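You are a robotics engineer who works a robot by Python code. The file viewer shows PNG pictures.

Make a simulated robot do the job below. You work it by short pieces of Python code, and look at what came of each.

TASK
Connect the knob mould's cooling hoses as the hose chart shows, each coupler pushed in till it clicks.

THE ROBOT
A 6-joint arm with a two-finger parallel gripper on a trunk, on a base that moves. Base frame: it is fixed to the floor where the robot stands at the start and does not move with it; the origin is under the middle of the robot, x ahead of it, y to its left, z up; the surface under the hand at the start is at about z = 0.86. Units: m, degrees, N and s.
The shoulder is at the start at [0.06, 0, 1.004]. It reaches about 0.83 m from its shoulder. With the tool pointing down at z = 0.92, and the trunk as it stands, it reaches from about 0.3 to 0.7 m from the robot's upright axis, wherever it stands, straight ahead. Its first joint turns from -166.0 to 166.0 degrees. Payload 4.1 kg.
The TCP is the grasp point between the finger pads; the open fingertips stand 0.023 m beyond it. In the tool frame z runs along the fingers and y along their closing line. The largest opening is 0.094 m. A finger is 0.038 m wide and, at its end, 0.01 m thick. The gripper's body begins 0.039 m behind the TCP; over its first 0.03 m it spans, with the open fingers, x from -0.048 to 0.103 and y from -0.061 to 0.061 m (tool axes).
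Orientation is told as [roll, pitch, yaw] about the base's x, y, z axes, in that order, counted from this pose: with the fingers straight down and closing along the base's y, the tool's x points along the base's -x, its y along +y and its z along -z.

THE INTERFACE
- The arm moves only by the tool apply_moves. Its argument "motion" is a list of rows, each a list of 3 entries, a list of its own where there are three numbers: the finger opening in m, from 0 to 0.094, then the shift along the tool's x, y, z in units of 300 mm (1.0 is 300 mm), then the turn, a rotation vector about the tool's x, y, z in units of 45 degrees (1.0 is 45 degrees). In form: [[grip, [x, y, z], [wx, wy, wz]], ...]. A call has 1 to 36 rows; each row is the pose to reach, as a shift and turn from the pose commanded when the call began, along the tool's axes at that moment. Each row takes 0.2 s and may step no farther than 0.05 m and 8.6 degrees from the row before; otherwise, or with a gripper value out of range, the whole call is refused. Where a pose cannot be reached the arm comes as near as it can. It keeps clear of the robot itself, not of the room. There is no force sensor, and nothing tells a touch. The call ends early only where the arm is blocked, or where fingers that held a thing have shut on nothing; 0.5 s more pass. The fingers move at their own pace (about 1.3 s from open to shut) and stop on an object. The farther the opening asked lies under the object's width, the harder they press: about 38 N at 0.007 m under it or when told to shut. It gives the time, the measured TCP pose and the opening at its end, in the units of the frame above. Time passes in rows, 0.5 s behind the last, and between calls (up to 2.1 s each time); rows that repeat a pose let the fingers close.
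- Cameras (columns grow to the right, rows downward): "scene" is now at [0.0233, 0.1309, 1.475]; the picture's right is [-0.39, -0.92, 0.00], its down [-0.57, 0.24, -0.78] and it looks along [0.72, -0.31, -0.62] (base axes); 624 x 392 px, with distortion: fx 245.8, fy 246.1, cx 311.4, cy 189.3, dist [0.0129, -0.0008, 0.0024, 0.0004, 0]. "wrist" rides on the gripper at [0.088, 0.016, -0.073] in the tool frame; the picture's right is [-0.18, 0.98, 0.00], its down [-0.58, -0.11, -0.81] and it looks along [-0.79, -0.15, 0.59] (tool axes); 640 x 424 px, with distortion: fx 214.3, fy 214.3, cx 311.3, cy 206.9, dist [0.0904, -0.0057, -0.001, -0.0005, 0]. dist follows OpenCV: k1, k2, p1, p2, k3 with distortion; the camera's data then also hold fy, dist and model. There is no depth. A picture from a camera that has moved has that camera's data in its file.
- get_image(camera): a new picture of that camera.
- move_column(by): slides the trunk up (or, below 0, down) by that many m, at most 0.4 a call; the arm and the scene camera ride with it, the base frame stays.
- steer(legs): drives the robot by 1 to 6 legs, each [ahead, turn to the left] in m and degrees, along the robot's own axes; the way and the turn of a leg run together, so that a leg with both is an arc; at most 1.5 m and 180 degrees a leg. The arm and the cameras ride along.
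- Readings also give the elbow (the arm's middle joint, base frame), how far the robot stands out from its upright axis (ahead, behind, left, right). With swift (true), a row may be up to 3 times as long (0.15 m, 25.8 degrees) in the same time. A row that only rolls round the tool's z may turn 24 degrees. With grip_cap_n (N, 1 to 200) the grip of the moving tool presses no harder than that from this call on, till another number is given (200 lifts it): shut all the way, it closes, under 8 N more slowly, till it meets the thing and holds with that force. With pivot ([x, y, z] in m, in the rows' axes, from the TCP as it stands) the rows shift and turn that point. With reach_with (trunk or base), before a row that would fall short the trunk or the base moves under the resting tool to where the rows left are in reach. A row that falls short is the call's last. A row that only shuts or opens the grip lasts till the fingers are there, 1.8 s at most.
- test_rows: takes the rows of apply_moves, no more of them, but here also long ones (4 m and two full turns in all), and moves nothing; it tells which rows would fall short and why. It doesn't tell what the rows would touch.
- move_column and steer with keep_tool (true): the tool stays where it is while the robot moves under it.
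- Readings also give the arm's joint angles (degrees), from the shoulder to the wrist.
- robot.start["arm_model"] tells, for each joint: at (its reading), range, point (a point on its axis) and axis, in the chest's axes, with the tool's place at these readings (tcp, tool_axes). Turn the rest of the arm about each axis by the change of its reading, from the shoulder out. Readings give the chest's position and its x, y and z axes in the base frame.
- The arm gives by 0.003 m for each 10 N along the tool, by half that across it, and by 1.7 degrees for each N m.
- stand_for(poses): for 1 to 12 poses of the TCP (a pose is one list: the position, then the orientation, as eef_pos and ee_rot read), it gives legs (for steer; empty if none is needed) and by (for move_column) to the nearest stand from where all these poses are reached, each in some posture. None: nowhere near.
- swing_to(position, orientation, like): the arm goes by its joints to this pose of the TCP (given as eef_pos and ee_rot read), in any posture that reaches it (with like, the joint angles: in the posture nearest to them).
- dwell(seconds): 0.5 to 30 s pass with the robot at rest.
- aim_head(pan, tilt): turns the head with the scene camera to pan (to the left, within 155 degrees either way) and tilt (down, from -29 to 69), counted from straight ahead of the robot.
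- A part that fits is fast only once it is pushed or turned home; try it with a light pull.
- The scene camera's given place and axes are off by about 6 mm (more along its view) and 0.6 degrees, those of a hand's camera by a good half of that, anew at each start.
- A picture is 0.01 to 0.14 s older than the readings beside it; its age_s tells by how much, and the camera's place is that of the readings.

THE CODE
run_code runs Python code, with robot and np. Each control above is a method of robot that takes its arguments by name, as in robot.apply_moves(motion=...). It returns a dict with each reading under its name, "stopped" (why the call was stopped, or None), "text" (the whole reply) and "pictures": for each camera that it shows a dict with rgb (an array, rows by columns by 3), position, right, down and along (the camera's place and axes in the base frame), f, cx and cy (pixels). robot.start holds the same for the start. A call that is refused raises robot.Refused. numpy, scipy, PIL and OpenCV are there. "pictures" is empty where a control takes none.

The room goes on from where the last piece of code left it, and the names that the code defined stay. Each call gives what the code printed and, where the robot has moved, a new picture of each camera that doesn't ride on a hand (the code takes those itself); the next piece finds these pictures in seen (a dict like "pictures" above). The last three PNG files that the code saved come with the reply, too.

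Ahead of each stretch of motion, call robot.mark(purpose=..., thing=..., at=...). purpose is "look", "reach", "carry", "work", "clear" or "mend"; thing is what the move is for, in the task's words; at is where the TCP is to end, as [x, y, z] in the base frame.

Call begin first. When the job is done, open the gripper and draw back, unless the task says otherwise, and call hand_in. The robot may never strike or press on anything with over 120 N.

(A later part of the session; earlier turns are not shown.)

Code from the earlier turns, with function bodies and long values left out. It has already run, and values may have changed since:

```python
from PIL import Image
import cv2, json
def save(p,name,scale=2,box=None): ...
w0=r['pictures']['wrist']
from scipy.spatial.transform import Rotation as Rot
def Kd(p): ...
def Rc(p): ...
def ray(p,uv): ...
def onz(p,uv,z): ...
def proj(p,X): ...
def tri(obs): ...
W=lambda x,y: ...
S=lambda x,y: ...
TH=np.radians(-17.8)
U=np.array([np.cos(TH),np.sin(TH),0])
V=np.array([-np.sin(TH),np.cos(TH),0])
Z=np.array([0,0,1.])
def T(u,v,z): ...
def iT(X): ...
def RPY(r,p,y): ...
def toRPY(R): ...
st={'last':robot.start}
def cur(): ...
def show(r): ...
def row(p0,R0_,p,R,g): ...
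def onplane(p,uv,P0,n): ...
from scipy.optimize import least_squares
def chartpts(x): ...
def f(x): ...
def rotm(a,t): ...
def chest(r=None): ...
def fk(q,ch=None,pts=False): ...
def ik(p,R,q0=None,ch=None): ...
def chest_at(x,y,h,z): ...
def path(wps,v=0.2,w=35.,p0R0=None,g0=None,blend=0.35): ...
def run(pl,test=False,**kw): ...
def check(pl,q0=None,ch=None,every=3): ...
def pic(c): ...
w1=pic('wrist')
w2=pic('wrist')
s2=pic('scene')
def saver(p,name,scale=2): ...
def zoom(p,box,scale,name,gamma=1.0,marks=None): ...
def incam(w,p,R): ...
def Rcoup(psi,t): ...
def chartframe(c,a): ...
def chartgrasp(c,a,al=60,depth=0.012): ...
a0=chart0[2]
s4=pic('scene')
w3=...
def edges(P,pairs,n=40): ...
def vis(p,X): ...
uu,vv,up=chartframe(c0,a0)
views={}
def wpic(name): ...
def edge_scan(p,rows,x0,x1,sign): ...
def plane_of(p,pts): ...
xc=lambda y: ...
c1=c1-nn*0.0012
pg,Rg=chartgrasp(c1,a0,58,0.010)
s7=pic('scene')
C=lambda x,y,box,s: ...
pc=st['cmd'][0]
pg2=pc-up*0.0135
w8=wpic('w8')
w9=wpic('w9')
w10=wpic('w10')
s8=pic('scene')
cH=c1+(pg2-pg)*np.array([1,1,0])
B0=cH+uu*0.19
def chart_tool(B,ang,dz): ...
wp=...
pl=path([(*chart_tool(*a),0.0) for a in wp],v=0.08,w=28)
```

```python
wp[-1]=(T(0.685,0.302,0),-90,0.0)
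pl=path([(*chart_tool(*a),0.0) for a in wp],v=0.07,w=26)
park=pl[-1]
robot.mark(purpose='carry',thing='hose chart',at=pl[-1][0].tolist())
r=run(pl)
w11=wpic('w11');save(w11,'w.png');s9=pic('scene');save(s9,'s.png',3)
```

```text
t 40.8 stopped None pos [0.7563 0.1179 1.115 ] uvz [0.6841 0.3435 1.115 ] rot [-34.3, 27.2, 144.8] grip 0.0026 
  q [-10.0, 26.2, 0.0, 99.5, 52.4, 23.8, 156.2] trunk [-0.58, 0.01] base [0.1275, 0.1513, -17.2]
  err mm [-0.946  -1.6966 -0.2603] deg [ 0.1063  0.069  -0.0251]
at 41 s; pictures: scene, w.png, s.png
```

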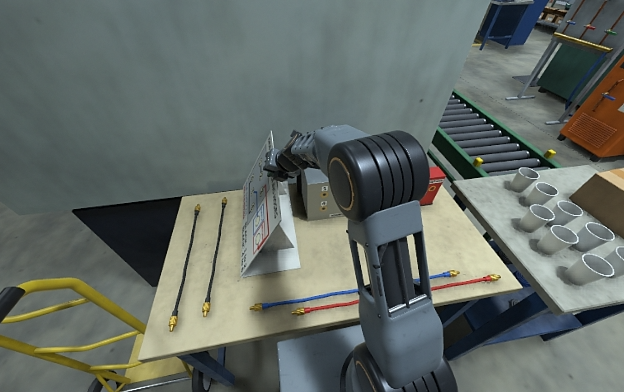

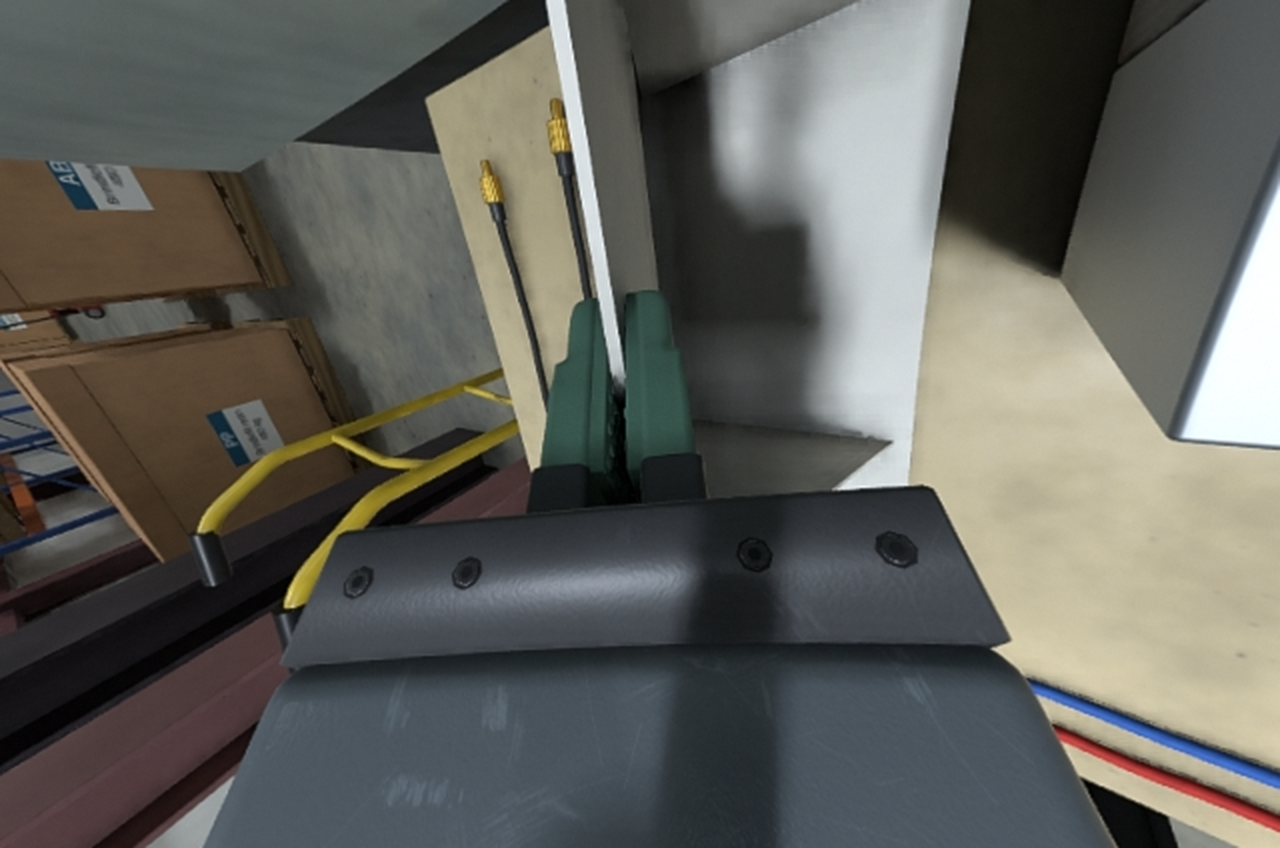

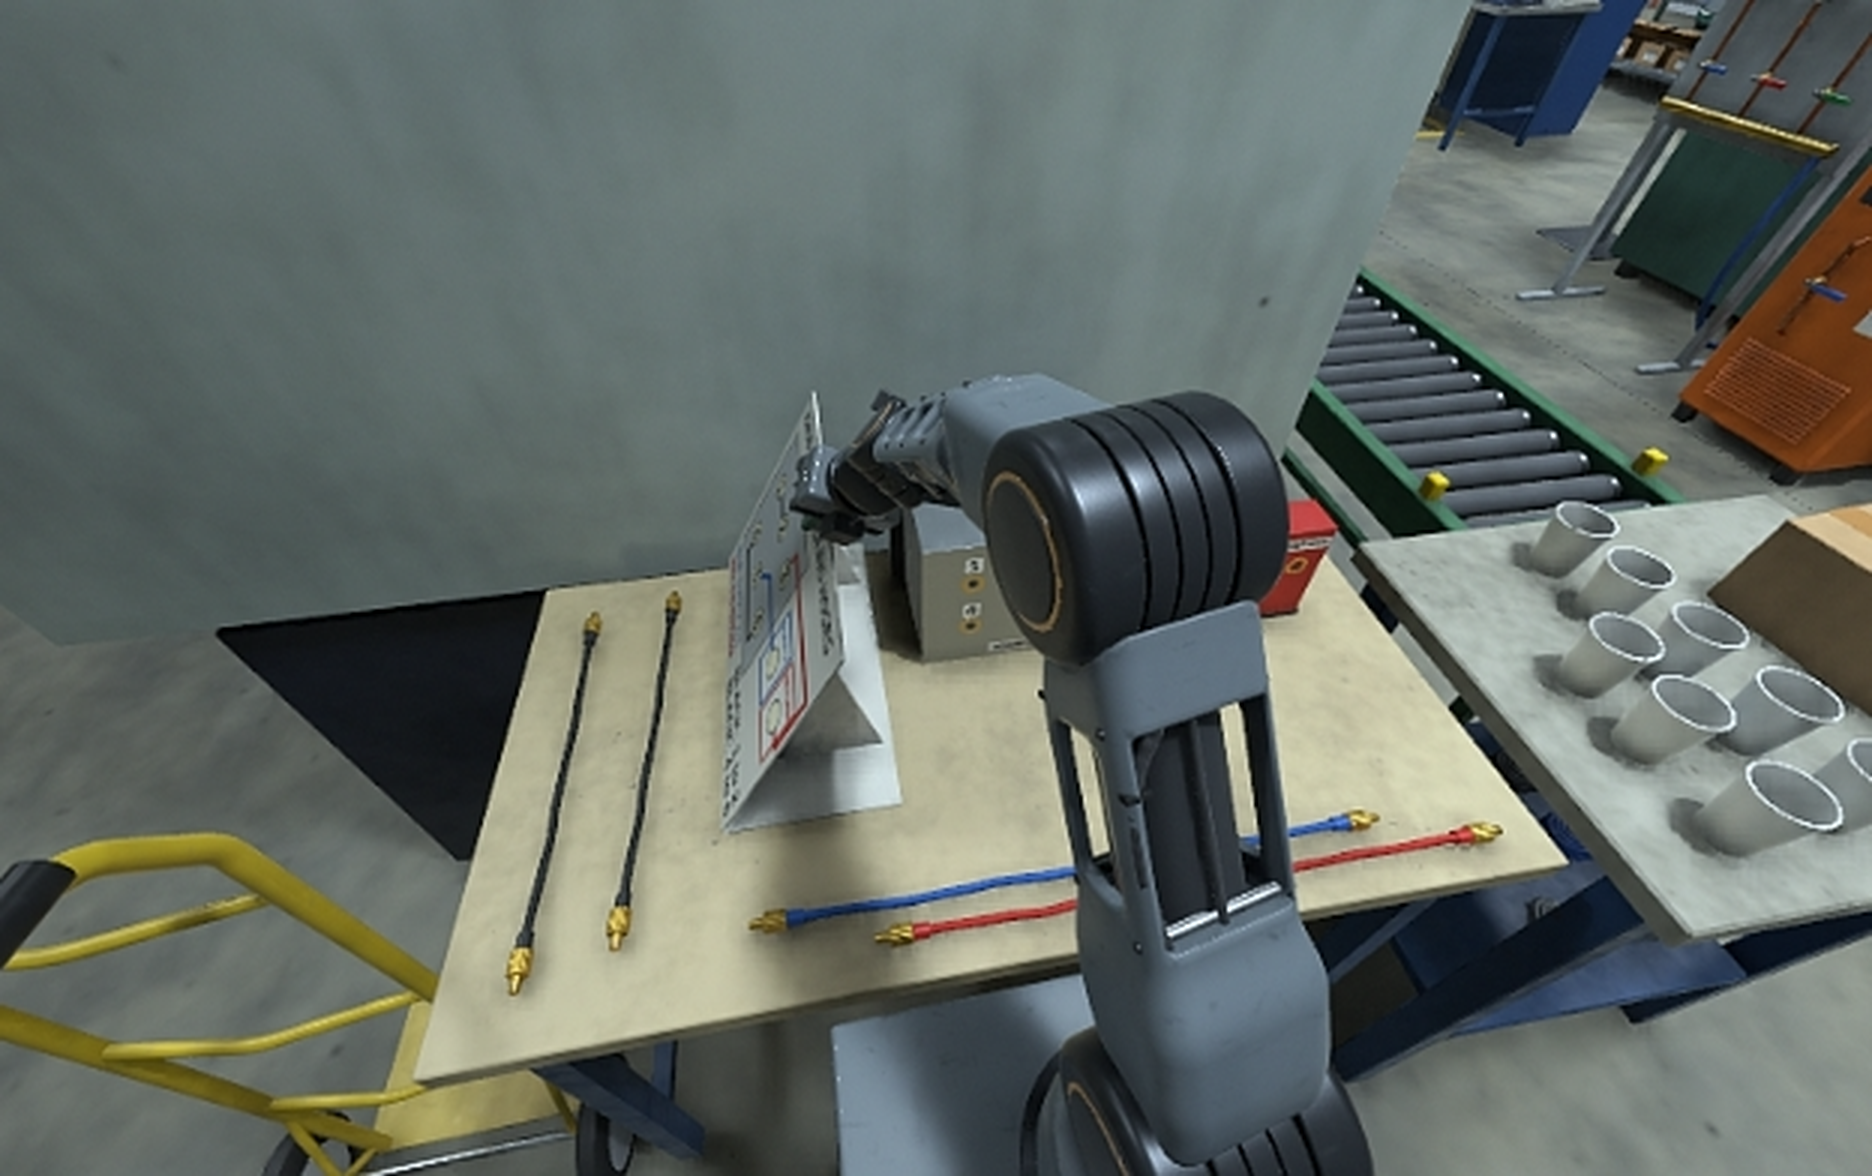

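```python
print('blueR',iT(onz(s9,S(1360,820),0.87)),iT(onz(s2,S(1178,869),0.87)),iT(onz(s4,S(370,690),0.87)))
print('redR',iT(onz(s9,S(1483,832),0.87)),iT(onz(s2,S(1298,888),0.87)),iT(onz(s4,S(410,573),0.87)))
Qp=rotm(Z,TH-np.pi/2-a0);upP=Qp@up
pP,RP=park[0],park[1]
robot.mark(purpose='clear',thing='hose chart',at=(pP+upP*0.07).tolist())
pl=[(pP,RP,0.045)]+path([(pP+upP*0.075,RP,0.045,0.1),(T(0.55,0.17,1.16),Rcoup(-130,20),0.045),(T(0.44,0.10,1.08),Rcoup(-80,22),0.045)],v=0.2,w=38)
print(len(pl));check(pl);run(pl,test=True)
```

```text
blueR [ 0.3833 -0.1683  0.87  ] [ 0.383  -0.1692  0.87  ] [ 0.3824 -0.1795  0.87  ]
redR [ 0.3514 -0.2864  0.87  ] [ 0.3514 -0.2879  0.87  ] [ 0.3504 -0.2962  0.87  ]
25
0 [0.685  0.3451 1.1153] [-10.  26.  99.  52.  24. 156.] 0.0
3 [0.685  0.3258 1.1488] [ -8.  23.  98.  46.  28. 161.] 0.0
6 [0.6709 0.2937 1.1773] [ -4.  20.  95.  35.  40. 165.] 0.0
9 [0.6359 0.2576 1.1729] [ -2.  20.  92.  20.  57. 160.] 0.0
12 [0.6003 0.2213 1.1675] [ -2.  20.  90.   6.  70. 152.] 0.0
15 [0.5646 0.1852 1.1618] [ -3.  20.  93.  -8.  78. 142.] 0.0
18 [0.5214 0.1518 1.1392] [ -3.  13. 107. -19.  71. 128.] 0.0
21 [0.4723 0.1206 1.1035] [  0.   5. 125. -26.  55. 112.] 0.0
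24 [0.44 0.1  1.08] [  4.  -0. 136. -32.  43. 100.] 0.0
every row is in reach
at 41 s; pictures: scene
```

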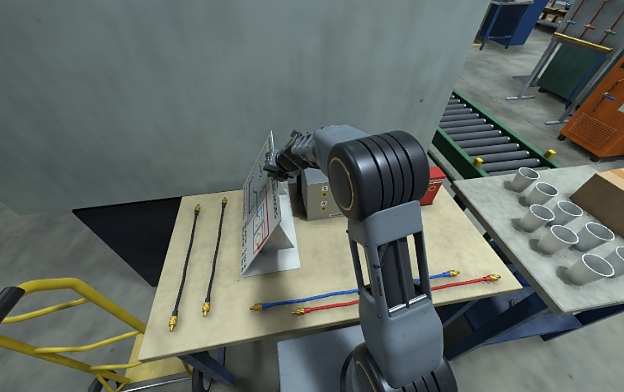

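```python
pl=[(pP,RP,0.045)]+path([(pP+upP*0.075,RP,0.045,0.1),(T(0.55,0.17,1.185),Rcoup(-130,20),0.045),(T(0.44,0.10,1.18),Rcoup(-75,22),0.045)],v=0.2,w=38)
r=run(pl)
w12=wpic('w12')
if not r['stopped']:
    robot.mark(purpose='reach',thing='blue hose coupler',at=T(0.383,-0.17,0.888).tolist())
    show(robot.move_column(by=-0.13));st['cmd']=None
w13=wpic('w13');save(w12,'w12.png');save(w13,'w13.png');s10=pic('scene');save(s10,'s.png',3)
```

```text
t 47.3 stopped None pos [ 0.4483 -0.0405  1.1808] uvz [0.4392 0.0985 1.1808] rot [0.2, -21.8, -92.8] grip 0.0453 
  q [4.7, -12.0, 0.0, 128.4, -24.2, 58.4, 82.8] trunk [-0.58, 0.01] base [0.1275, 0.1512, -17.2]
  err mm [-0.7797 -1.518   0.8   ] deg [ 0.1907 -0.1951  0.0746]
t 49.5 stopped None pos [ 0.4484 -0.0395  1.0514] uvz [0.439  0.0995 1.0514] rot [0.2, -21.8, -92.9] grip 0.0453 
  q [4.7, -11.9, 0.0, 128.3, -24.2, 58.4, 82.9] trunk [-0.45, 0.14] base [0.1275, 0.1513, -17.2]
at 49 s; pictures: scene, w12.png, w13.png, s.png
```

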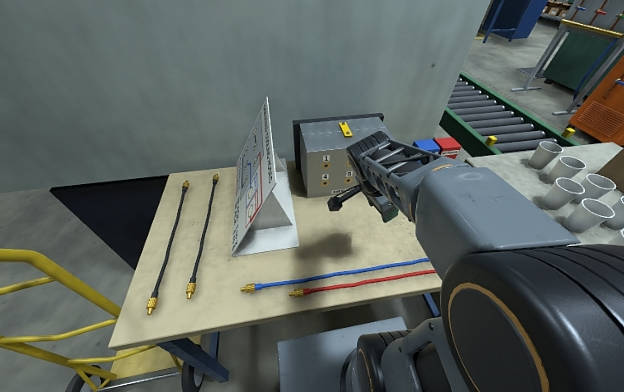

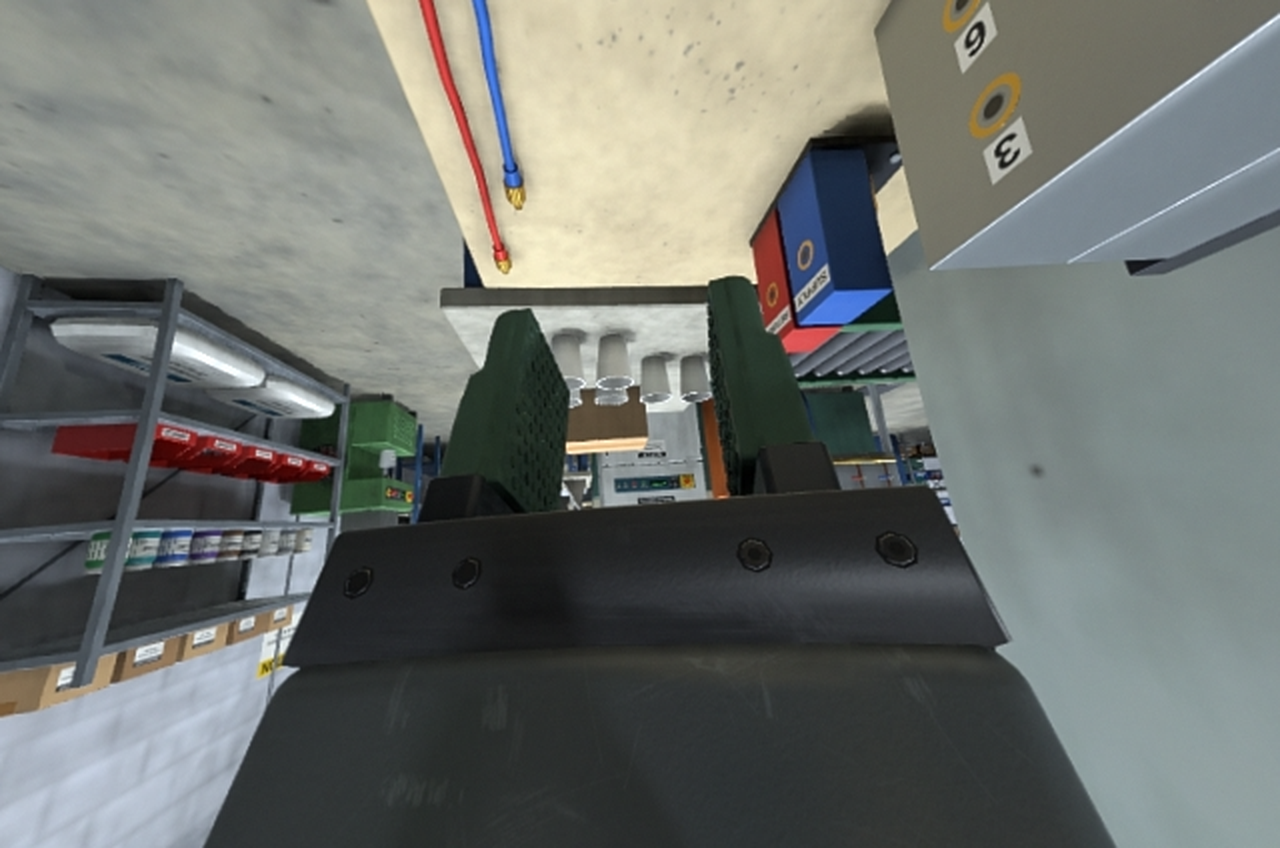

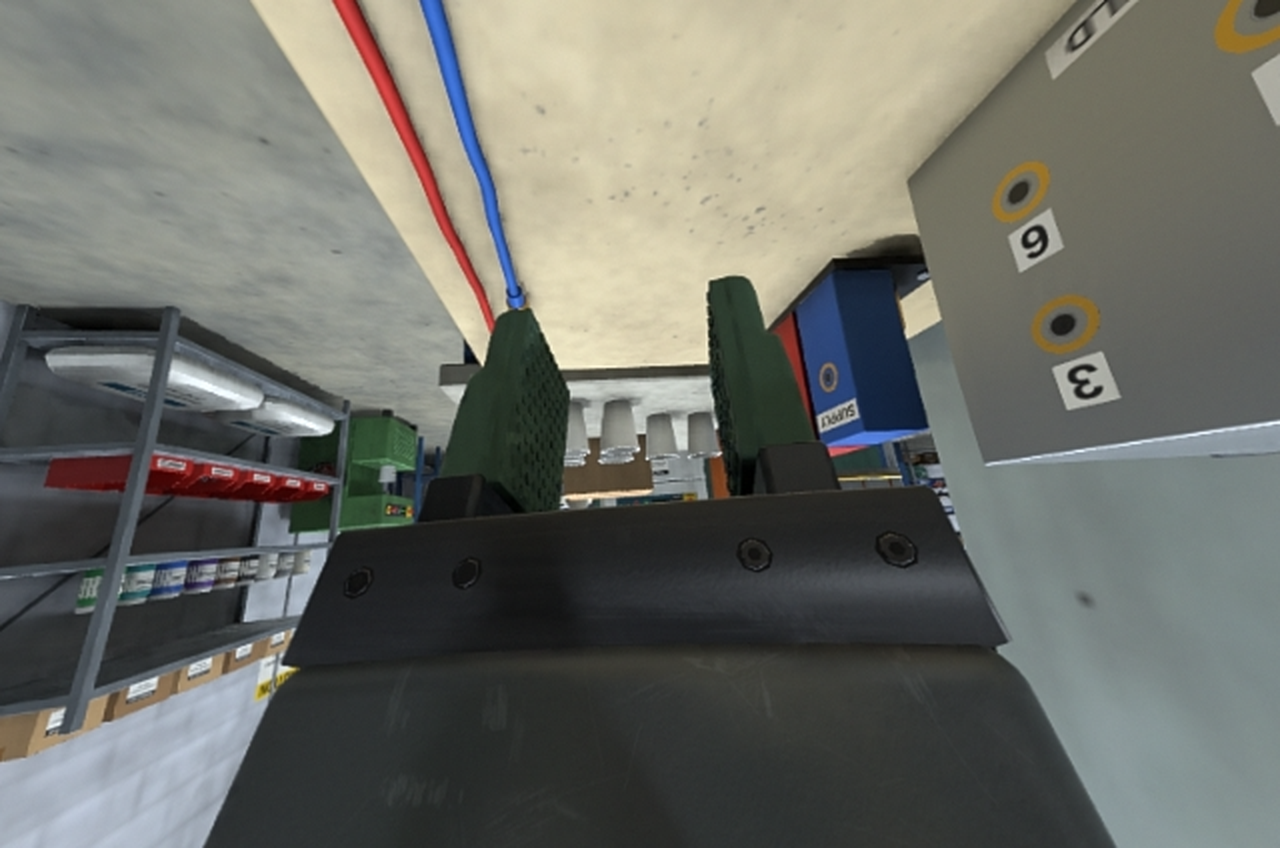

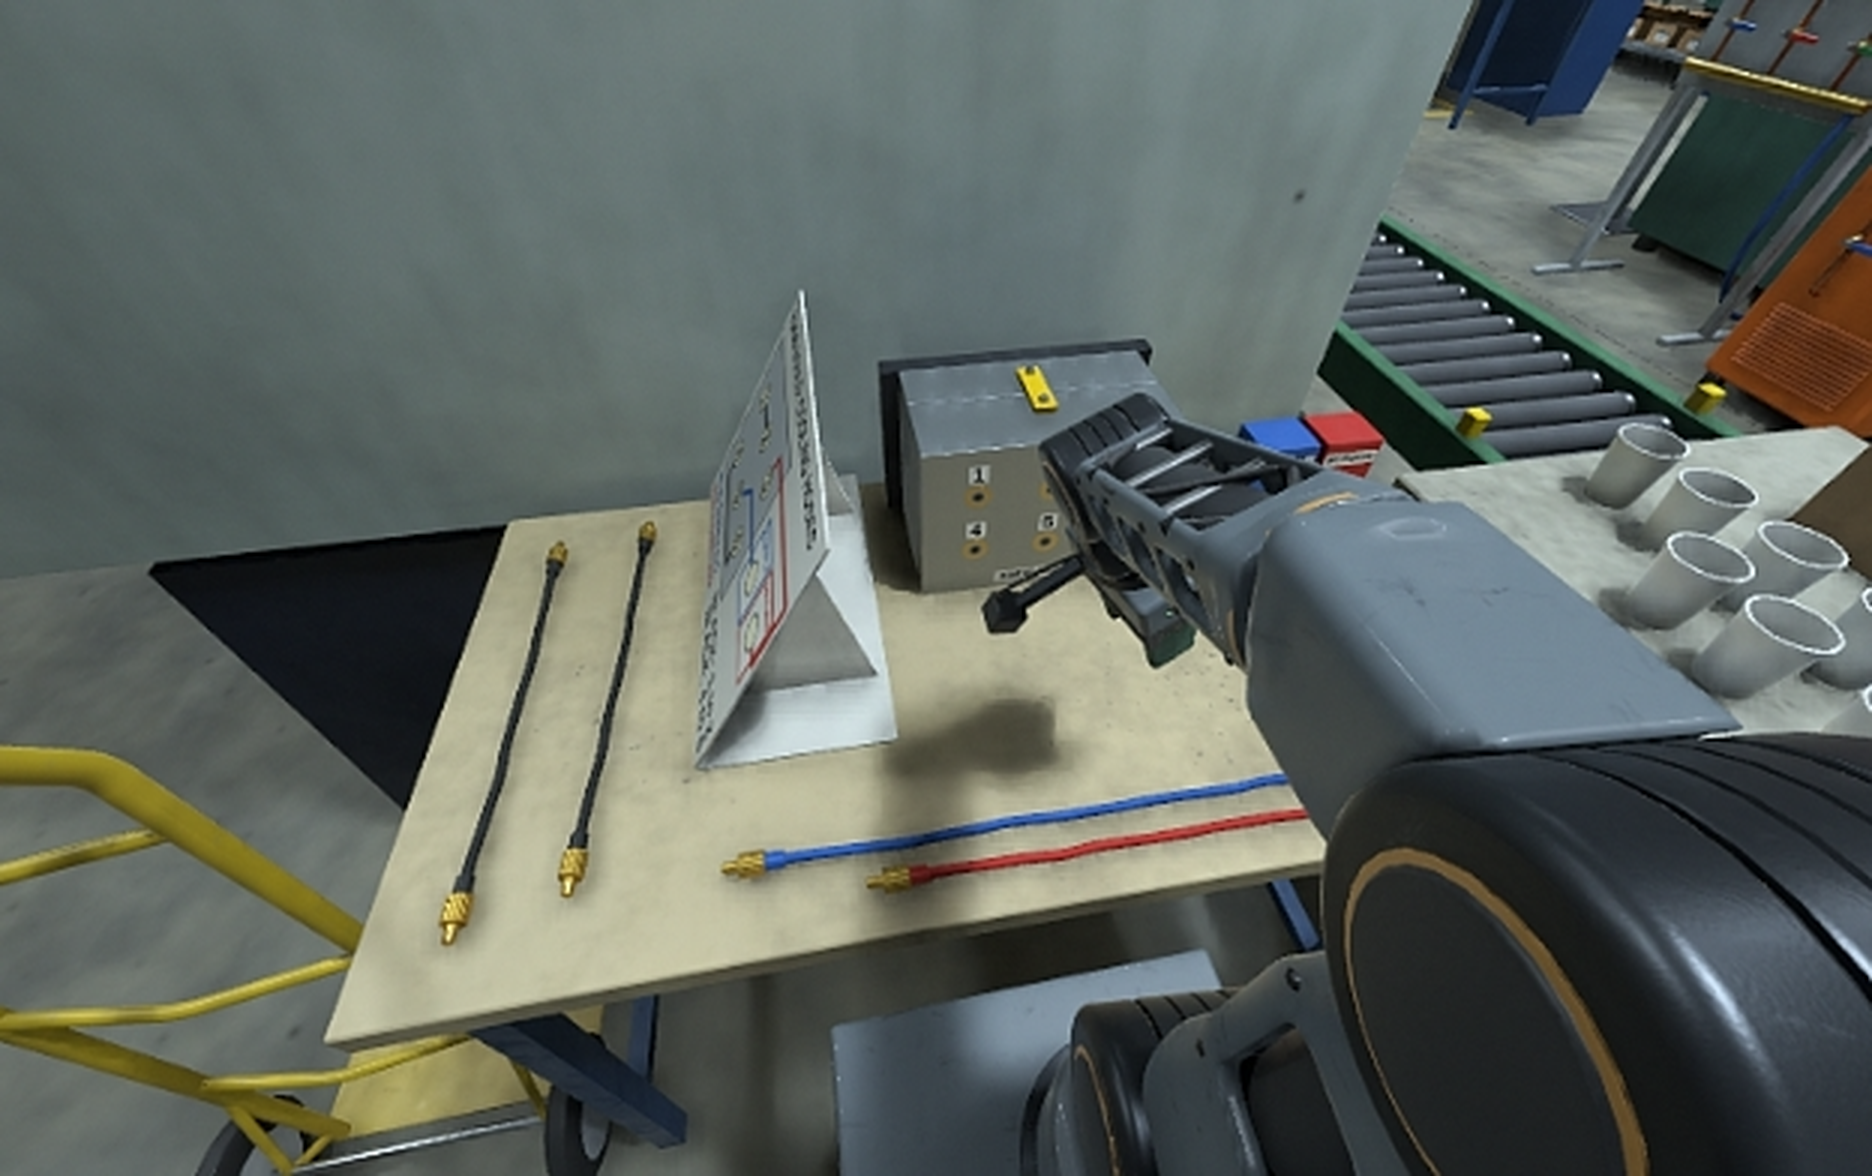

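```python
for k,w in views.items():
    d=incam(w,*w['tcp']);print(k,d['position'],d['along'],d['right'])
def crops(lst,name,h=12,s=10,gamma=0.8,ncol=6):
    ims=[]
    for it in lst:
        p,uv=it[:2];x,y=int(round(uv[0])),int(round(uv[1]))
        a=np.pad(p['rgb'],((h,h),(h,h),(0,0)))[y:y+2*h+1,x:x+2*h+1]
        a=cv2.resize(((a/255.)**gamma*255).astype(np.uint8),None,fx=s,fy=s,interpolation=cv2.INTER_CUBIC)
        cv2.drawMarker(a,(int((uv[0]-x+h+.5)*s),int((uv[1]-y+h+.5)*s)),(255,0,255),cv2.MARKER_CROSS,9,1)
        if len(it)>2: cv2.putText(a,it[2],(3,14),0,0.5,(0,255,0),1)
        ims.append(a)
    while len(ims)%ncol: ims.append(ims[0]*0)
    Image.fromarray(np.vstack([np.hstack(ims[i:i+ncol]) for i in range(0,len(ims),ncol)])).save(name)
views.update(w0=w0,w1=w1,w2=w2,w3=w3)
def dark_centre(p,uv,r=6):
    g=p['rgb'].astype(float).mean(2);uv=np.array(uv,float);yy,xx=np.mgrid[:g.shape[0],:g.shape[1]]
    for _ in range(4):
        m=np.hypot(xx-uv[0],yy-uv[1])<=r;v=g[m];hi=np.percentile(v,75);lo=v.min();wg=np.clip((hi-v)/(hi-lo)-0.25,0,0.5)
        uv=np.array([(xx[m]*wg).sum(),(yy[m]*wg).sum()])/wg.sum()
    return uv
OBS=[('mFLt','w2',W(490,362)),('mFLt','w3',W(835,158)),('mFLt','w4',W(861,213)),('mFLt','w11',W(1171,440)),
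('mFLb','w2',W(387,248)),('mFLb','w11',W(1061,278)),
('mFRt','w2',W(545,510)),('mFRt','w12',W(932,268)),('mFRt','w13',W(985,464)),
('mFRb','w12',W(875,33)),('mFRb','w13',W(908,182)),
('bolt1','w2',W(578,431)),('bolt1','w3',W(921,379)),('bolt1','w4',W(1005,595)),
('bolt2','w2',W(619,405)),('bolt2','w3',W(1023,374)),
('p3','w12',dark_centre(w12,W(995,105),7)),('p3','w13',dark_centre(w13,W(1063,324),8)),
('sup','w0',W(181,352)),('sup','w1',W(247,274)),('sup','w12',W(805,255)),('sup','w13',W(828,377)),
('ret','w0',W(96,345)),('ret','w1',W(179,265)),('ret','w12',W(771,294)),
('redtip','w0',W(673,58)),('redtip','w3',W(442,118)),('redtip','w4',W(546,129)),('redtip','w10',C(521,1010-840,(100,0),3)),
('bk2far','w1',W(775,359)),('bk2far','w11',W(486,161)),('bk1far','w1',W(722,362)),('bk1far','w11',W(556,99)),('bk1far','w0',W(731,420)),
('spot','w0',W(127,618)),('spot','w1',W(202,509)),('spot','w12',W(1036,470)),('spot','w13',W(1086,599))]
crops([(views[v],uv,n+' '+v) for n,v,uv in OBS],'a.png',h=10,s=10,ncol=8)
```

```text
w4 [ 0.0861  0.0157 -0.0729] [-0.7926 -0.1496  0.5909] [-0.1849  0.9827  0.0008]
w5 [ 0.0884  0.0164 -0.0734] [-0.7938 -0.1484  0.5898] [-0.1832  0.9831  0.0007]
w6 [ 0.0878  0.0149 -0.0734] [-0.7931 -0.1499  0.5903] [-0.1842  0.9829  0.002 ]
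w6b [ 0.0874  0.0153 -0.0737] [-0.7938 -0.149   0.5896] [-0.1837  0.983   0.001 ]
w7 [ 0.0874  0.0154 -0.0743] [-0.7931 -0.1479  0.5908] [-0.1833  0.983  -0.0001]
w8 [ 0.087   0.0175 -0.0737] [-0.7925 -0.1478  0.5918] [-0.1832  0.983   0.0001]
w9 [ 0.087   0.0175 -0.0737] [-0.7925 -0.1477  0.5917] [-0.1831  0.9831  0.0001]
w10 [ 0.0881  0.0151 -0.074 ] [-0.7932 -0.1486  0.5907] [-0.1833  0.9831  0.0014]
w11 [ 0.089   0.017  -0.0735] [-0.7912 -0.1485  0.5933] [-0.1835  0.983   0.0011]
w12 [ 0.0861  0.0168 -0.0741] [-0.7925 -0.1494  0.5913] [-0.1852  0.9827  0.0001]
w13 [ 0.0872  0.0163 -0.0729] [-0.7931 -0.1501  0.5904] [-0.1844  0.9829  0.0021]
at 49 s; pictures: a.png
```

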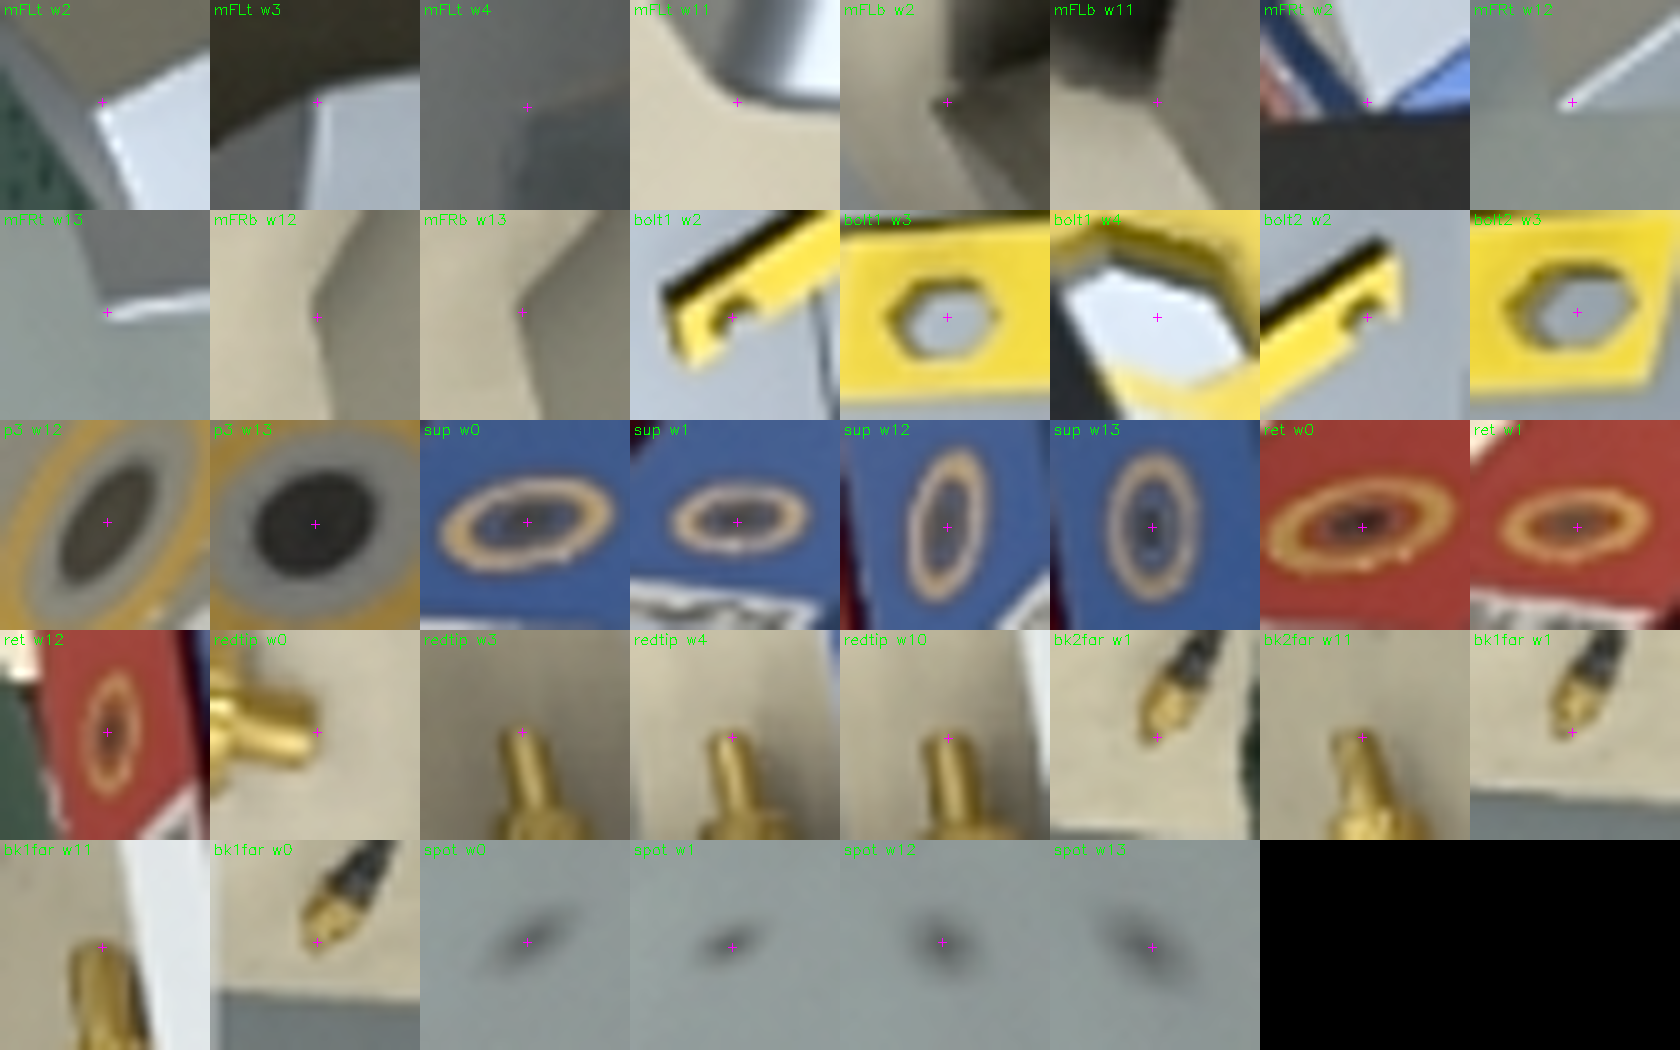

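```python
fix={('mFLt','w2'):(-0.6,0.8),('mFLb','w2'):(-1.2,0),('mFRt','w2'):(0.8,1.5),('mFRt','w12'):(-1.2,0.6),('mFRt','w13'):(-0.3,0.6),('mFRb','w12'):(-0.4,-1),('mFRb','w13'):(-0.4,-0.3),('bk2far','w1'):(-0.8,0),('bk2far','w11'):(-0.7,-0.3),('bk1far','w1'):(-0.8,0),('bk1far','w11'):(-0.4,-0.2),('mFLt','w4'):(-0.7,0.5),('mFLt','w11'):(-1.2,0.3),('redtip','w0'):(0,-0.3),('bolt2','w3'):(0.3,0)}
OBS=[(n,v,np.array(uv)+fix.get((n,v),(0,0))) for n,v,uv in OBS]
def adj(p,he,dv=None):
    d=dict(p);R=Rc(p);pos=np.array(p['position'])+R@he[:3];R=R@Rot.from_rotvec(he[3:6]).as_matrix()
    if dv is not None: pos=pos+dv[:3];R=Rot.from_rotvec(dv[3:]).as_matrix()@R
    d['position']=pos;d['right'],d['down'],d['along']=R.T;return d
def fproj(p,X):
    Xc=(np.atleast_2d(X)-p['position'])@np.array([p['right'],p['down'],p['along']]).T
    x=Xc[:,0]/Xc[:,2];y=Xc[:,1]/Xc[:,2];k1,k2,p1,p2,k3=p['dist'];r2=x*x+y*y;f=1+k1*r2+k2*r2*r2
    return np.c_[p['f']*(x*f+2*p1*x*y+p2*(r2+2*x*x))+p['cx'],p['fy']*(y*f+p1*(r2+2*y*y)+2*p2*x*y)+p['cy']]
def BA(OBS,verbose=True):
    from collections import Counter
    cnt=Counter(o[0] for o in OBS);O=[o for o in OBS if cnt[o[0]]>1]
    N=sorted({o[0] for o in O});Vn=sorted({o[1] for o in O})
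    X0=np.array([tri([(views[o[1]],o[2]) for o in O if o[0]==n])[0] for n in N])
    def un(x): return x[:6],x[6:6+6*len(Vn)].reshape(-1,6),x[6+6*len(Vn):].reshape(-1,3)
    def f(x):
        he,dv,X=un(x);cams={v:adj(views[v],he,dv[i]) for i,v in enumerate(Vn)}
        r=[(fproj(cams[o[1]],X[N.index(o[0])])[0]-o[2])/(o[3] if len(o)>3 else 0.4) for o in O]
        return np.r_[np.ravel(r),he[:3]/0.003,he[3:]/0.006,(dv/np.array([6e-4]*3+[1e-3]*3)).ravel()]
    s=least_squares(f,np.r_[np.zeros(6+6*len(Vn)),X0.ravel()],x_scale=1e-3)
    he,dv,X=un(s.x);sd=np.sqrt(np.diag(np.linalg.inv(s.jac.T@s.jac)))
    print('he mm',he[:3]*1000,'+-',sd[:3]*1000,'deg',np.degrees(he[3:]),'+-',np.degrees(sd[3:6]),'chi',np.sqrt(2*s.cost/(len(s.fun)-len(s.x))))
    rr=s.fun[:2*len(O)].reshape(-1,2)
    for o,e in zip(O,rr):
        if np.abs(e).max()>2.5: print('  outlier',o[0],o[1],e)
    if verbose:
        for n,x,e in zip(N,X,sd[6+6*len(Vn):].reshape(-1,3)): print(n,iT(x),np.round(e*1000,1))
    return he,dict(zip(N,X)),dict(zip(Vn,dv))
HE,PTS,DV=BA(OBS)
```

```text
he mm [-0.9848 -2.5592  1.0493] +- [1.0139 0.83   0.6432] deg [-0.0608  0.1462 -0.0056] +- [0.097  0.1341 0.0825] chi 0.86160666790078
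bk1far [0.8393 0.5645 0.863 ] [2.2 1.9 3. ]
bk2far [0.8173 0.6676 0.8648] [2.4 2.9 3.4]
bolt1 [0.7242 0.102  1.0717] [0.7 1.1 1.3]
bolt2 [0.7813 0.1008 1.071 ] [1.  1.3 1.6]
mFLb [0.6651 0.2404 0.8614] [0.7 0.7 2. ]
mFLt [0.6632 0.2408 1.0607] [0.6 0.5 1. ]
mFRb [ 0.6664 -0.0396  0.8595] [1.7 3.2 3. ]
mFRt [ 0.6634 -0.0364  1.0616] [1.1 1.5 1. ]
p3 [0.6646 0.0211 1.0005] [1.4 1.9 1.4]
redtip [0.3425 0.3407 0.8705] [0.7 0.8 1.5]
ret [ 0.6605 -0.2332  0.9623] [1.7 4.5 2.8]
spot [ 0.9336 -0.2565  1.1791] [2.5 4.  1.2]
sup [ 0.6635 -0.1628  0.9599] [1.3 2.9 1.8]
at 49 s; pictures: none, as the robot has not moved
```

```python
TILT=22.
def dirn(psi): return U*np.cos(np.radians(psi))+V*np.sin(np.radians(psi))
st['cmd']=(T(0.44,0.10,1.18-0.1295),Rcoup(-75,22))
pl=path([(T(0.388,-0.145,0.945),Rcoup(-90,TILT),0.034)],v=0.2);check(pl)
r=run(pl)
w14=wpic('w14');save(w14,'w.png');zoom(w14,(260,30,360,130),10,'a.png')
```

```text
0 [0.4382 0.0914 1.0468] [  6. -12. 129. -25.  58.  83.] 0.0
3 [ 0.4177 -0.0049  1.0053] [ 25.  -6. 131. -26.  46.  74.] 0.0
6 [ 0.3953 -0.1106  0.9598] [ 42.   7. 126. -28.  35.  68.] 0.0
8 [ 0.388 -0.145  0.945] [ 46.  11. 123. -29.  33.  67.] 0.0
t 51.7 stopped None pos [ 0.3235 -0.2579  0.9472] uvz [ 0.3869 -0.1467  0.9472] rot [-0.1, -21.8, -108.1] grip 0.0355 
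  q [46.7, 11.5, 0.0, 122.4, -28.0, 33.4, 65.9] trunk [-0.45, 0.14] base [0.1275, 0.1513, -17.2]
  err mm [-1.1473 -1.6617  2.2   ] deg [ 0.2189  0.0266 -0.3373]
at 52 s; pictures: scene, w.png, a.png
```

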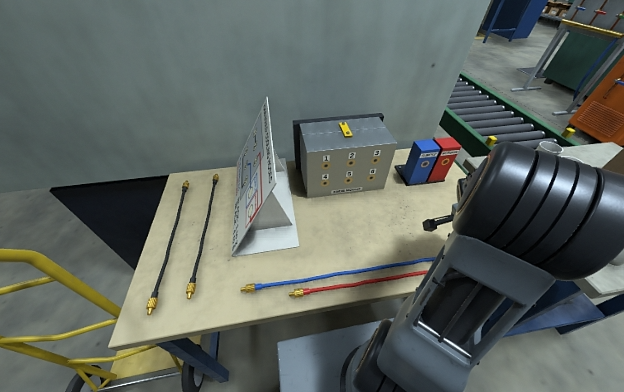

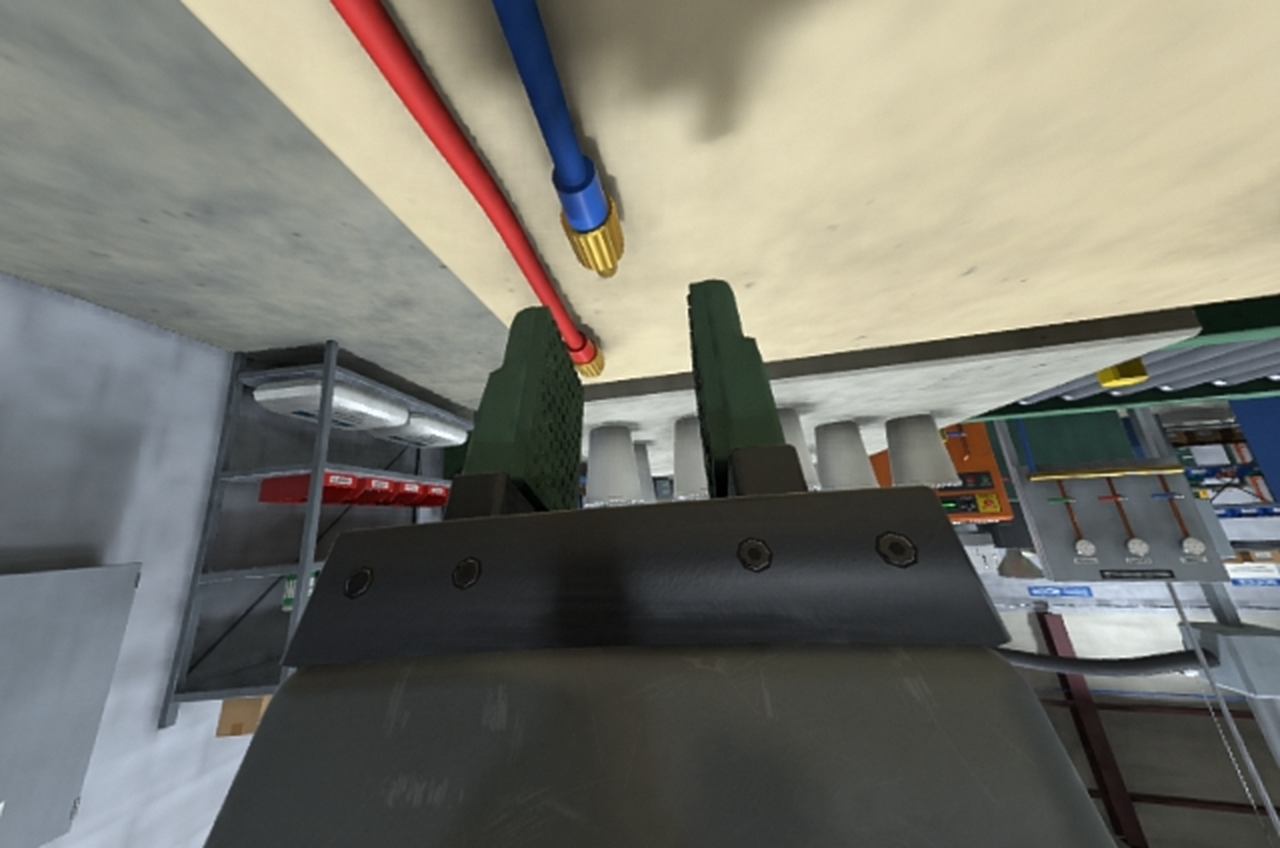

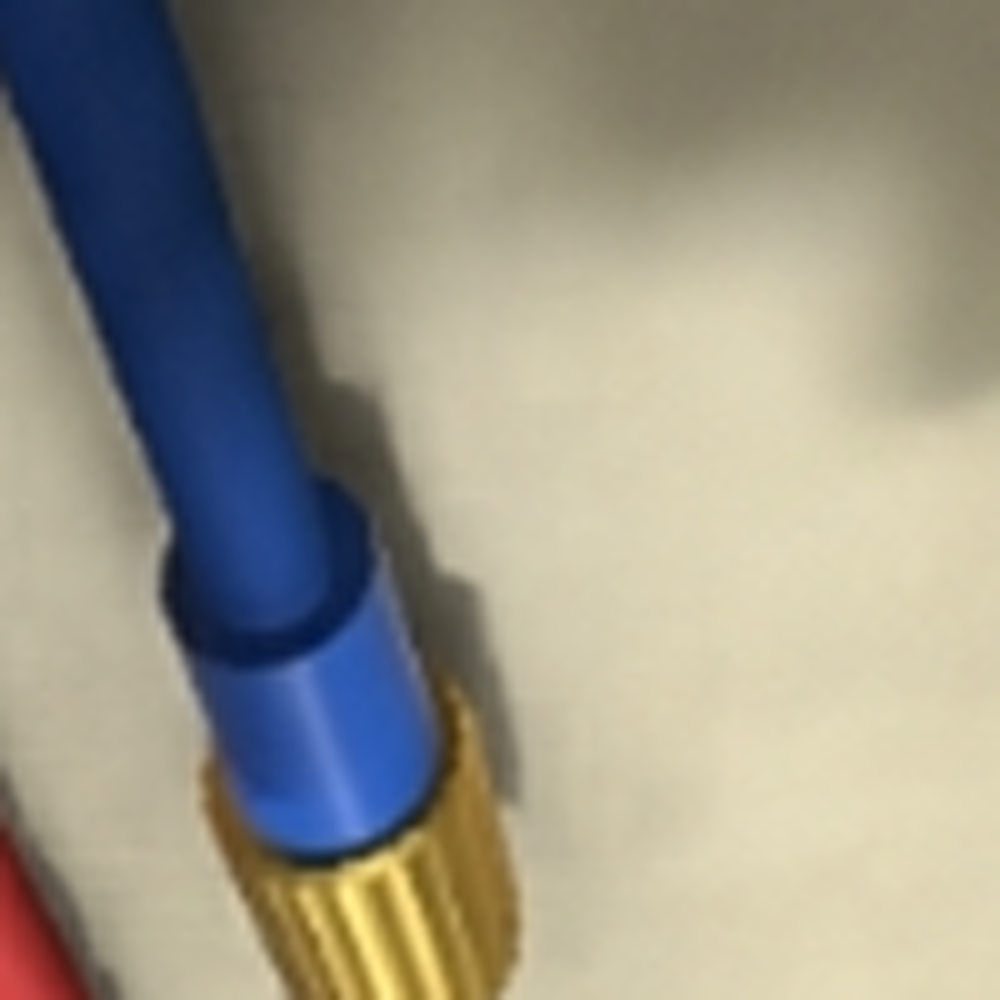

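```python
from scipy.ndimage import map_coordinates
DIM=np.array([0.017,0.007,0.023,0.010,0.014,0.004]) # Lf rf Lb rb Ln rn ; origin at the body's rear face
def cam(w): return adj(w,HE)
def cyl_hit(o,X,c,a,s0,s1,r):
    d=X-o;oc=o-c;da=d@a;oa=oc@a;dp=d-np.outer(da,a);op=oc-oa*a
    A=(dp*dp).sum(1);B=dp@op;Cc=op@op-r*r;D=B*B-A*Cc;ok=D>0;sq=np.sqrt(np.clip(D,0,None))
    t0=(-B-sq)/A;t1=(-B+sq)/A;u0=(s0-oa)/da;u1=(s1-oa)/da
    lo=np.maximum(t0,np.minimum(u0,u1));hi=np.minimum(t1,np.maximum(u0,u1))
    return ok&(lo<hi)&(lo<1-0.0012/np.linalg.norm(d,axis=1))&(hi>0)
def cmodel(o,c,a,D):
    Lf,rf,Lb,rb,Ln,rn=D;cy=[(-Lf,0,rf),(0,Lb,rb),(Lb,Lb+Ln,rn)]
    e1=(o-c)-((o-c)@a)*a;dist=np.linalg.norm(e1);e1/=dist;e2=np.cross(a,e1)
    P=[];Tn=[]
    for s0,s1,r in cy:
        ph=np.arccos(min(0.999,r/dist))
        for sg in (1,-1):
            for s in np.linspace(s0,s1,9)[1:-1]: P.append(c+a*s+r*(e1*np.cos(ph)+sg*e2*np.sin(ph)));Tn.append(a)
    for s,r,n in [(-Lf,rf,28),(0,rb,32),(Lb,rb,32),(Lb+Ln,rn,14)]:
        for t in np.arange(n)*2*np.pi/n: P.append(c+a*s+r*(e1*np.cos(t)+e2*np.sin(t)));Tn.append(-e1*np.sin(t)+e2*np.cos(t))
    return np.array(P),np.array(Tn),cy
def cvis(o,P,c,a,cy):
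    v=np.ones(len(P),bool)
    for s0,s1,r in cy: v&=~cyl_hit(o,P,c,a,s0,s1,r*0.97)
    v&=~cyl_hit(o,P,c,a,cy[0][0]-0.05,cy[0][0],0.0055)
    return v
def axis(psi,pit): return dirn(psi)*np.cos(np.radians(pit))+Z*np.sin(np.radians(pit))
def find_edges(p,uv,nrm,rng):
    if 'lg' not in p: p['lg']=np.sqrt(cv2.GaussianBlur(p['rgb'].astype(np.float32),(0,0),0.6)+4)
    ts=np.arange(-rng-0.5,rng+0.51,0.125);Q=uv[:,None,:]+ts[None,:,None]*nrm[:,None,:]
    I=np.stack([map_coordinates(p['lg'][:,:,k],[Q[...,1],Q[...,0]],order=1,mode='nearest') for k in range(3)],-1)
    G=np.linalg.norm(I[:,8:]-I[:,:-8],axis=-1);t=ts[4:-4]
    from scipy.ndimage import gaussian_filter1d
    G=gaussian_filter1d(G,3,axis=1,mode='nearest');k=np.argmax(G*np.exp(-(t/(2.5*rng))**2),1)
    g=G[np.arange(len(k)),k];return t[k],np.clip(g/1.0,0,1)*((k>0)&(k<len(t)-1))
def fit_items(items,x0,prior,rngs=(4,3,2,1.5,1.5)):
    "items: list of (camera, fn(x)->(c,a,D), mask or None)"
    x=np.array(x0,float)
    for rng in rngs:
        M=[]
        for p,fn,mask in items:
            c,a,D=fn(x);P,Tn,cy=cmodel(p['position'],c,a,D);v=cvis(p['position'],P,c,a,cy)
            uv=fproj(p,P)
            if mask is not None: v&=mask(P,uv)
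            t=fproj(p,P+Tn*1e-4)-uv;t/=np.linalg.norm(t,axis=1)[:,None];n=np.c_[-t[:,1],t[:,0]]
            d,wg=find_edges(p,uv[v],n[v],rng);M.append((v,uv[v]+d[:,None]*n[v],n[v],wg))
        def f(x):
            r=[prior(x)]
            for (p,fn,_),(v,q,n,wg) in zip(items,M):
                c,a,D=fn(x);P=cmodel(p['position'],c,a,D)[0][v];e=((fproj(p,P)-q)*n).sum(1)/0.4
                r.append(wg*np.sign(e)*np.sqrt(np.log1p(e*e)))
            return np.concatenate(r)
        s=least_squares(f,x,x_scale='jac',max_nfev=15);x=s.x
    return x,s
def overlay(p,c,a,D,s=10,h=40):
    P,Tn,cy=cmodel(p['position'],c,a,D);uv=fproj(p,P[cvis(p['position'],P,c,a,cy)]);m=np.clip(uv.mean(0).astype(int),h,[640-h,424-h])
    return zoom(p,(m[0]-h,m[1]-h,m[0]+h,m[1]+h),s,None,0.7,uv)
ZT=0.860
c14,c10,c0w,c11=cam(w14),cam(w10),cam(w0),cam(w11)
i14=iT(onz(c14,(293,104),0.87));i10=iT(onz(c10,C(535,1083-840,(100,0),3),0.87));i0=iT(onz(c0w,(314.5,25),0.87));i11=iT(onz(c11,W(563,152),0.87))
print(i14,i10,i0,i11)
mk=lambda k:(lambda x:(T(x[6+3*k],x[7+3*k],ZT+x[3]),axis(x[8+3*k],0),x[:6]))
items=[(c14,mk(0),None),(c10,mk(1),None),(c0w,mk(2),None),(c11,mk(3),None)]
x0=np.r_[DIM,i14[:2],-90,i10[:2],90,i0[:2],90,i11[:2],-3]
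x,s=fit_items(items,x0,lambda x:(x[:6]-DIM)/0.003,rngs=(3,2,1.5,1.5))
print(x)
Image.fromarray(np.vstack([np.hstack([overlay(p,*fn(x)) for p,fn,_ in items[i:i+2]]) for i in (0,2)])).save('a.png')
```

```text
[ 0.3747 -0.1672  0.87  ] [0.3423 0.3047 0.87  ] [0.3431 0.3047 0.87  ] [0.8011 0.5609 0.87  ]
[  0.0158   0.0071   0.0217   0.0099   0.0142   0.0046   0.3742  -0.1676
 -90.1266   0.3396   0.3042  90.304    0.3434   0.3041  89.4095   0.8002
   0.5614  -0.9904]
at 52 s; pictures: a.png
```

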